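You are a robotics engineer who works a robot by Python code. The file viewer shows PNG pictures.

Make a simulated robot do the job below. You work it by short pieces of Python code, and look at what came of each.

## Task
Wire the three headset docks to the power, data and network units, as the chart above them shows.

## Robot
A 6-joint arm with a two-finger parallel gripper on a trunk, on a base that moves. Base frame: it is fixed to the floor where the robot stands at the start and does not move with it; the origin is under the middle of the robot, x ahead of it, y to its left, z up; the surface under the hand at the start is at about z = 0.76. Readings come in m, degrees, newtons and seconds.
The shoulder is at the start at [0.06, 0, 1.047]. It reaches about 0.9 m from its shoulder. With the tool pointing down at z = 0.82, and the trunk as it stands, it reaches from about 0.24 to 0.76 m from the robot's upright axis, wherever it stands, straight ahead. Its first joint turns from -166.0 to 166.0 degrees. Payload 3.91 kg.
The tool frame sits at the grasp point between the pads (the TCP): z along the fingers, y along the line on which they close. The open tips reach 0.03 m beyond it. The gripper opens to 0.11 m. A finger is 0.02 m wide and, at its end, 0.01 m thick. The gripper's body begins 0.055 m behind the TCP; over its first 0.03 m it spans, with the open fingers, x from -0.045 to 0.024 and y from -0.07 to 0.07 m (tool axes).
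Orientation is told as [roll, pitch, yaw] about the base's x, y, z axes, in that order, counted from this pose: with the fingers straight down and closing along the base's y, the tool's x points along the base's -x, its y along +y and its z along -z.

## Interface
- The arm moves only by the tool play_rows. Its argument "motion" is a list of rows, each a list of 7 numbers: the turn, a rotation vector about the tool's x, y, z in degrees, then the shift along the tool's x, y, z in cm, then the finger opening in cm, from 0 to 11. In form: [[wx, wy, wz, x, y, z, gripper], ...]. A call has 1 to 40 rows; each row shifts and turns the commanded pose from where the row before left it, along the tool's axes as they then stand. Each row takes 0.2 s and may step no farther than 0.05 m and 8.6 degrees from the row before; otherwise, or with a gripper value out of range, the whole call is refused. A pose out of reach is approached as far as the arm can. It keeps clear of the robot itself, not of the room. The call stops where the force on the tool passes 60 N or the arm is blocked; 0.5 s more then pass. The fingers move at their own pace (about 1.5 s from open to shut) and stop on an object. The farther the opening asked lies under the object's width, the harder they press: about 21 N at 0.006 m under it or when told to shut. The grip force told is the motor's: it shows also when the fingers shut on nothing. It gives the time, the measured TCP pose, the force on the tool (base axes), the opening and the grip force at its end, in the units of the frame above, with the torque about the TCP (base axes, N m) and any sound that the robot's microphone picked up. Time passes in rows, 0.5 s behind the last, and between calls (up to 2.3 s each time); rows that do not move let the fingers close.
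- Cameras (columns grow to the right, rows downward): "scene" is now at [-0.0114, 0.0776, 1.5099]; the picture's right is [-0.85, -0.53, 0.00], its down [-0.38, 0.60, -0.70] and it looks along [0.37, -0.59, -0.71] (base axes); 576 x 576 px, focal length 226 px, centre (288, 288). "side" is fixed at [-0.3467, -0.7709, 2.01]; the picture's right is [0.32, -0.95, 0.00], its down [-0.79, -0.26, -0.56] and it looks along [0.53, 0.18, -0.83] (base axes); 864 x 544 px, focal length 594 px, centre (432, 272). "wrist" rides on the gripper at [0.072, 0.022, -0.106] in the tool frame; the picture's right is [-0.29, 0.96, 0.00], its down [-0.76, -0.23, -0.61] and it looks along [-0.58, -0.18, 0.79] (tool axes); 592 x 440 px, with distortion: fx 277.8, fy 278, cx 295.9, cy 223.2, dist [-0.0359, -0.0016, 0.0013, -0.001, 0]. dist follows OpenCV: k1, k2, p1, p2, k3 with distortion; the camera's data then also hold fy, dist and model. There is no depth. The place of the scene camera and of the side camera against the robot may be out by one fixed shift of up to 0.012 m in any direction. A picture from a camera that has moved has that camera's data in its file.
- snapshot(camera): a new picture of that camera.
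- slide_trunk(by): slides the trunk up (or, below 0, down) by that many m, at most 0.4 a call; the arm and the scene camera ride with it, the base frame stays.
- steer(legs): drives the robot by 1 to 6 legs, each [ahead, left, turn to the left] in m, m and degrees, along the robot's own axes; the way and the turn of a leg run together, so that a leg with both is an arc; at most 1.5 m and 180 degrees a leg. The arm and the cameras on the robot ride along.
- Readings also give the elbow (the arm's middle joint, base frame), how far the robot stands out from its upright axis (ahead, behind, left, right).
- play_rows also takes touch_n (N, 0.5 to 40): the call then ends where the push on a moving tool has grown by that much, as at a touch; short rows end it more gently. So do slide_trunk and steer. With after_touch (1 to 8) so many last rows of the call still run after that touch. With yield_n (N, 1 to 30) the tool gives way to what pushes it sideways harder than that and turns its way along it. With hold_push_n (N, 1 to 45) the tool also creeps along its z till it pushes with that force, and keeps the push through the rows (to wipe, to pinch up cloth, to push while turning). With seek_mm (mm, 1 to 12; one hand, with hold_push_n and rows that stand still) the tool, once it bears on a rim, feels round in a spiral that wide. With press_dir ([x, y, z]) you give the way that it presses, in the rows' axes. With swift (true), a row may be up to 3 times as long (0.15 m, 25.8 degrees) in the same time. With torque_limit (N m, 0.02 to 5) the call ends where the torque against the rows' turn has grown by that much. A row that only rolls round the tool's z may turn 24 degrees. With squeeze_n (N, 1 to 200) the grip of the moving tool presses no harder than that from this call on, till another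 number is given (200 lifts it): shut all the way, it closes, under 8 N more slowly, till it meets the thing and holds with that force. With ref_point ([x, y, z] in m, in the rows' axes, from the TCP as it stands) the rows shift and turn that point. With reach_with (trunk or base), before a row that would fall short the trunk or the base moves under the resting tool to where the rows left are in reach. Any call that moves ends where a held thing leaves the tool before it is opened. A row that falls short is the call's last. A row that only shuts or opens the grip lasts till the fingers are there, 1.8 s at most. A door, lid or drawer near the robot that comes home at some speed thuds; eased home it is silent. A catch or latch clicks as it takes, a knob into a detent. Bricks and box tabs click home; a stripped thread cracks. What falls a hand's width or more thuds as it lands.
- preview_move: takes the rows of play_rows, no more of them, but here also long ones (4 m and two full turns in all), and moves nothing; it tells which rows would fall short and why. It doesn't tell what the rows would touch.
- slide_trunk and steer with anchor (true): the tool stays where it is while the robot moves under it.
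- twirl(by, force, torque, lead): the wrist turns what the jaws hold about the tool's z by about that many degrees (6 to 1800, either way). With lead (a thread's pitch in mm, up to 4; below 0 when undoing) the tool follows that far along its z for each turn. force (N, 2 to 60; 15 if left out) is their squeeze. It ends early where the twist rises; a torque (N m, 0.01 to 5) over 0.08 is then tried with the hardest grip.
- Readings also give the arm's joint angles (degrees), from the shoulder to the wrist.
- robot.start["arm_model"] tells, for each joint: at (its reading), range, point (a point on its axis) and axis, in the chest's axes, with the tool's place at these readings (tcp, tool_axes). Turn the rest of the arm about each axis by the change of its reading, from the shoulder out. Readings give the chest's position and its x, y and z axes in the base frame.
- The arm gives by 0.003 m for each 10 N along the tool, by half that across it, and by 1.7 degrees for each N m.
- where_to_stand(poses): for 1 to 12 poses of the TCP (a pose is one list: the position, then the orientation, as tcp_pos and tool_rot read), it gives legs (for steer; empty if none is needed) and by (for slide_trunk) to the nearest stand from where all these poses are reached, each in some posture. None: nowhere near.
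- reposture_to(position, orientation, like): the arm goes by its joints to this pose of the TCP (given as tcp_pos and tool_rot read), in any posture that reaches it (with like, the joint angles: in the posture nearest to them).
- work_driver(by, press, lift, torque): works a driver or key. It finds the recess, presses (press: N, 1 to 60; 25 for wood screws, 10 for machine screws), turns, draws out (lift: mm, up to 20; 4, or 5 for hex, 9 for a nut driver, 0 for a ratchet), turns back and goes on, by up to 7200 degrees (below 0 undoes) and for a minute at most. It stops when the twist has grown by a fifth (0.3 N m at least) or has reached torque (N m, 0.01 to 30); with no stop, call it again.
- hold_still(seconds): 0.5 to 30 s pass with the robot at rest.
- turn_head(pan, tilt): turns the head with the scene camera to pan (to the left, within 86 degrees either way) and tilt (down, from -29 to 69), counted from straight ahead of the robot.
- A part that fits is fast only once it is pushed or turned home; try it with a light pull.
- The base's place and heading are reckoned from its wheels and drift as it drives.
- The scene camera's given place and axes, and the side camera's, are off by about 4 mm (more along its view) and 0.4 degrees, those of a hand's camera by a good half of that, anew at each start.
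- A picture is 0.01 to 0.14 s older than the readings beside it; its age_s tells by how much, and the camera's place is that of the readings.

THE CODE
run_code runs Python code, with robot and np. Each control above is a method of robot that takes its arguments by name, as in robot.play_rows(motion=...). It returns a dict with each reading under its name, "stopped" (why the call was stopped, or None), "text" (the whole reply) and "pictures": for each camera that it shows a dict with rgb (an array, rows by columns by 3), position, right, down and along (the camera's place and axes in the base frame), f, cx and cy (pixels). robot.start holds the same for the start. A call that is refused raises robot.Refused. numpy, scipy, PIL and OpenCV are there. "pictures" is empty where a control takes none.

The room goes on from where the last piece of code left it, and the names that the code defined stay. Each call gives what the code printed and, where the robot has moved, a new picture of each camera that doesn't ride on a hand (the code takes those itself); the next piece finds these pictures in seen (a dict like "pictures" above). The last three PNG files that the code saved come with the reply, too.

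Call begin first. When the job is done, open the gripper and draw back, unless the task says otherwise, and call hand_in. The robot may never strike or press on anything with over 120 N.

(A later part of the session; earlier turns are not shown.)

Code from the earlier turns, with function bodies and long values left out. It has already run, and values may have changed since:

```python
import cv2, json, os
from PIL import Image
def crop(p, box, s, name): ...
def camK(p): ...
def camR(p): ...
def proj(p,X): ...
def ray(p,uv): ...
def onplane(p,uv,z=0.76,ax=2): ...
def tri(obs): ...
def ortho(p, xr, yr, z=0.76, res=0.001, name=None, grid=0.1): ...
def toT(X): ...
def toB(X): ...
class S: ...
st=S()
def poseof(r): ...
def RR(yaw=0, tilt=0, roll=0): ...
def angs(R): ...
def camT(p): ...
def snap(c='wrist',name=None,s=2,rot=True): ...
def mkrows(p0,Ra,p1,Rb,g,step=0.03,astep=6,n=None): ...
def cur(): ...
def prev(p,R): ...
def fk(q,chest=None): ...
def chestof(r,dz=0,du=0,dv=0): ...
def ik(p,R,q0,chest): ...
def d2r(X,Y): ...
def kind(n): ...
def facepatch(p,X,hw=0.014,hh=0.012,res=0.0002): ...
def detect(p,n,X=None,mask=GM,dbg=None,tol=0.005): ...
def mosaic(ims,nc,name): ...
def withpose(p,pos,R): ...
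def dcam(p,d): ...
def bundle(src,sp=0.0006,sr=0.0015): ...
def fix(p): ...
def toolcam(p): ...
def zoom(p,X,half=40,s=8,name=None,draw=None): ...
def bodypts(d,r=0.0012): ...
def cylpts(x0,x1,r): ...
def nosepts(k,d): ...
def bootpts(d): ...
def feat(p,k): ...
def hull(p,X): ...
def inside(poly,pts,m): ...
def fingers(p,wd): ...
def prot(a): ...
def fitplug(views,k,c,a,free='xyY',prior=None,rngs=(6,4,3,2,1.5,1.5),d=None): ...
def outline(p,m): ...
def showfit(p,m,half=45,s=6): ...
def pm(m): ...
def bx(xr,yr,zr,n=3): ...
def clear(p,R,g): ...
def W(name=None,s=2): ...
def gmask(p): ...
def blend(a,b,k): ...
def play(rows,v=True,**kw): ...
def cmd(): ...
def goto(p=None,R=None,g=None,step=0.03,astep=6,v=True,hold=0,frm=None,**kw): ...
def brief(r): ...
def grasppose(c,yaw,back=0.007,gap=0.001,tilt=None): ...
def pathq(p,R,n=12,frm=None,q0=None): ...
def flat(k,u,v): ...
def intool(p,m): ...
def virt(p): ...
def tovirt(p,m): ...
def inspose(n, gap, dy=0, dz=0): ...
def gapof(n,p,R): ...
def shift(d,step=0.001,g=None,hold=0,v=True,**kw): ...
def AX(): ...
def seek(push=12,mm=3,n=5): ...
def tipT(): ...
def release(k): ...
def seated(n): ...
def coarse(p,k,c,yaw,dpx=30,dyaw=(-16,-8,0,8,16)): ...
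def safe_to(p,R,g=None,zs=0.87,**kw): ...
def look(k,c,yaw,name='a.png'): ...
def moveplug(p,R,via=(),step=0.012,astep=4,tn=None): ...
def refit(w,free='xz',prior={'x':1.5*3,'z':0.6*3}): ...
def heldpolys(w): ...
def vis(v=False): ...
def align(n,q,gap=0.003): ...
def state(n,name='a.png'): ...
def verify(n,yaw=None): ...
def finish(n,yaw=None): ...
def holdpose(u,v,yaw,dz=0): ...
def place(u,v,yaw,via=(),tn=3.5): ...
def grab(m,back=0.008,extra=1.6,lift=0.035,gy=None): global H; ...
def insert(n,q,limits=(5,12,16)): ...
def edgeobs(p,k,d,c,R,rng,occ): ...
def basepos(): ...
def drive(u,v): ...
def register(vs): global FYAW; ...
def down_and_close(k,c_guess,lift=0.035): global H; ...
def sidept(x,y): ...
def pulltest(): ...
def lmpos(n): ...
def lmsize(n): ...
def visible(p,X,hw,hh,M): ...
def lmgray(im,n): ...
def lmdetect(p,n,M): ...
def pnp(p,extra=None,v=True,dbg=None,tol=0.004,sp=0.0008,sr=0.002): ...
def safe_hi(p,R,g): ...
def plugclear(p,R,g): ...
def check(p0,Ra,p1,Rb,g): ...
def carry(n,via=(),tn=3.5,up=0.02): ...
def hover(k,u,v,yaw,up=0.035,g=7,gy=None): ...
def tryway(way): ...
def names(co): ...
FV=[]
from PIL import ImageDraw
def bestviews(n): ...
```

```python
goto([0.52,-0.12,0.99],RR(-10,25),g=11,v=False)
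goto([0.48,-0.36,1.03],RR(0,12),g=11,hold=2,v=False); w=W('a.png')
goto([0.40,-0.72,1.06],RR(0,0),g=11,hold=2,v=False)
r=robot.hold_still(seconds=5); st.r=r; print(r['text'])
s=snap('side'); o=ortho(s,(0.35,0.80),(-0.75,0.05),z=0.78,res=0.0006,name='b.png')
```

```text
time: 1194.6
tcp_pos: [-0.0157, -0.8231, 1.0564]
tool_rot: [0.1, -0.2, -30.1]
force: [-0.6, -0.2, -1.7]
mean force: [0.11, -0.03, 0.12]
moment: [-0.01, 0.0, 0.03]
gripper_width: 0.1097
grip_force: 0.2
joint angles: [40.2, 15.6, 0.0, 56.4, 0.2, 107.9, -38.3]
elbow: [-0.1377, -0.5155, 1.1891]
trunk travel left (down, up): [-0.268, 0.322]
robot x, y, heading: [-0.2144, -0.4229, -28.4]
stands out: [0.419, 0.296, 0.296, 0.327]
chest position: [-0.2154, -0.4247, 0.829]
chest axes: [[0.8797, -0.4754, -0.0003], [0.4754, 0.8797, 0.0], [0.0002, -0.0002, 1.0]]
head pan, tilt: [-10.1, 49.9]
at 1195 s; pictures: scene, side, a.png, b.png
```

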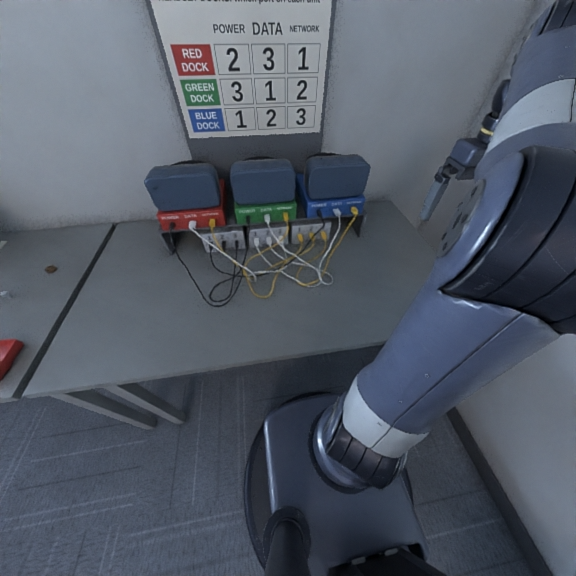

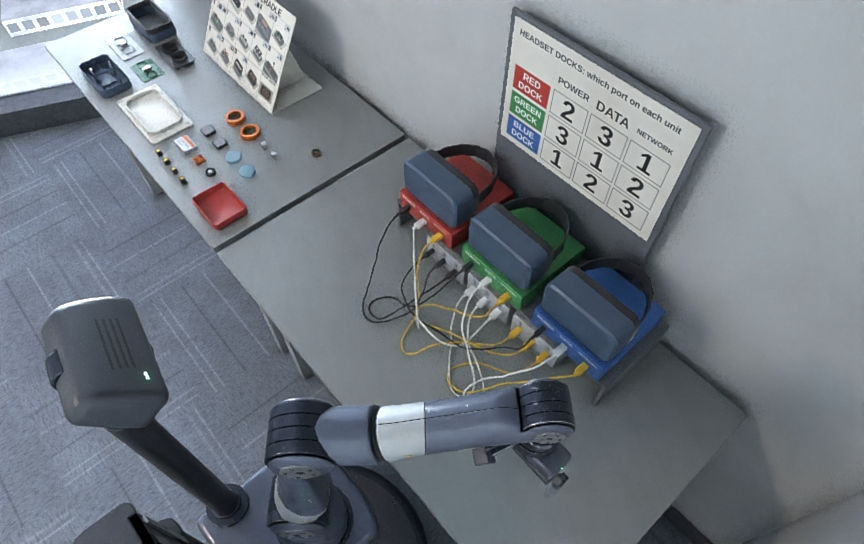

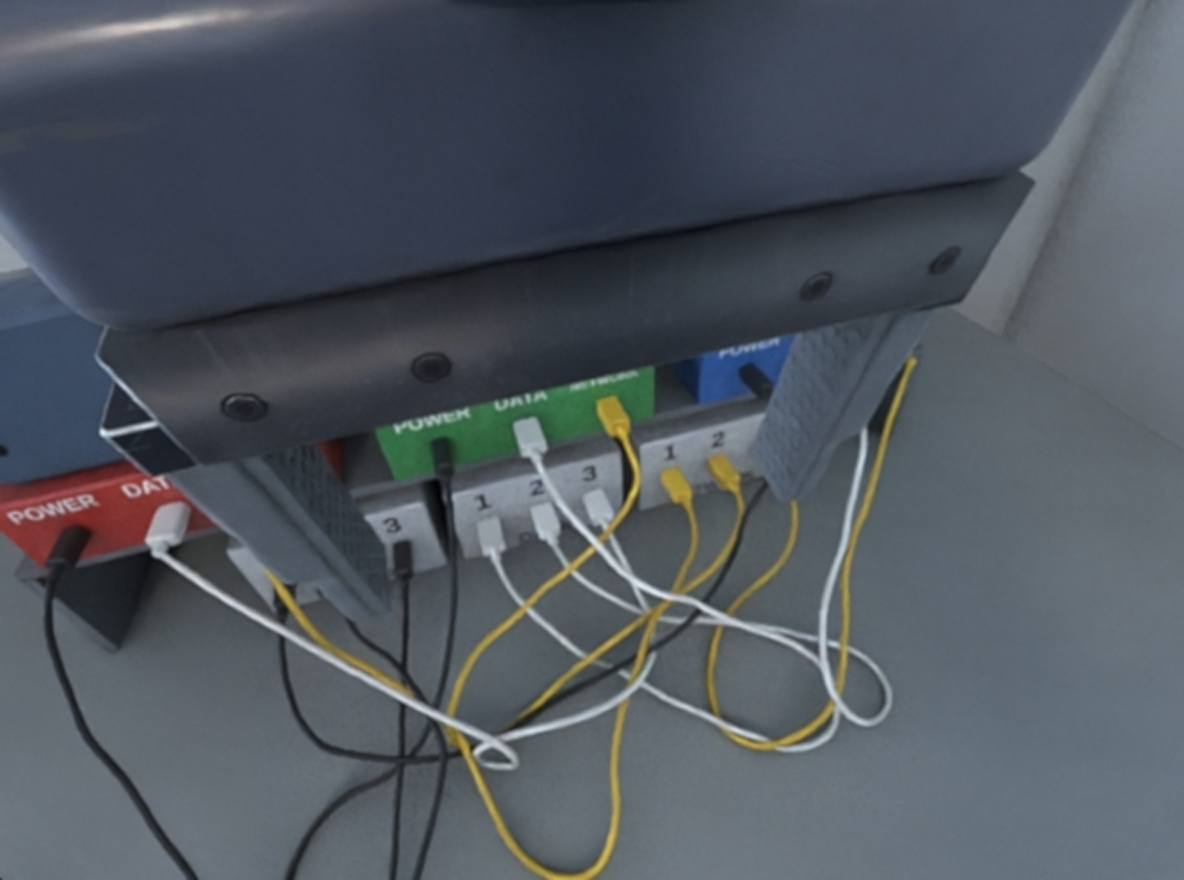

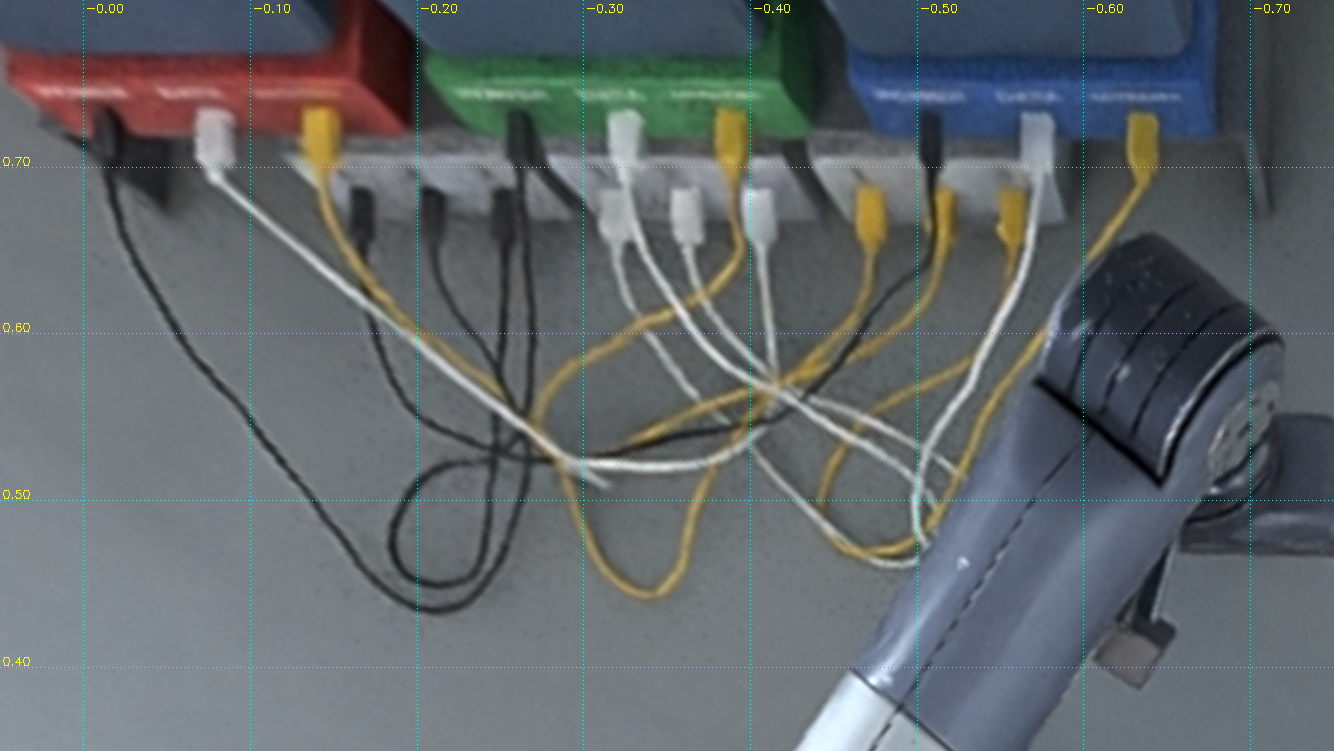

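Request:
hand_in()

```text
Handed in.
```

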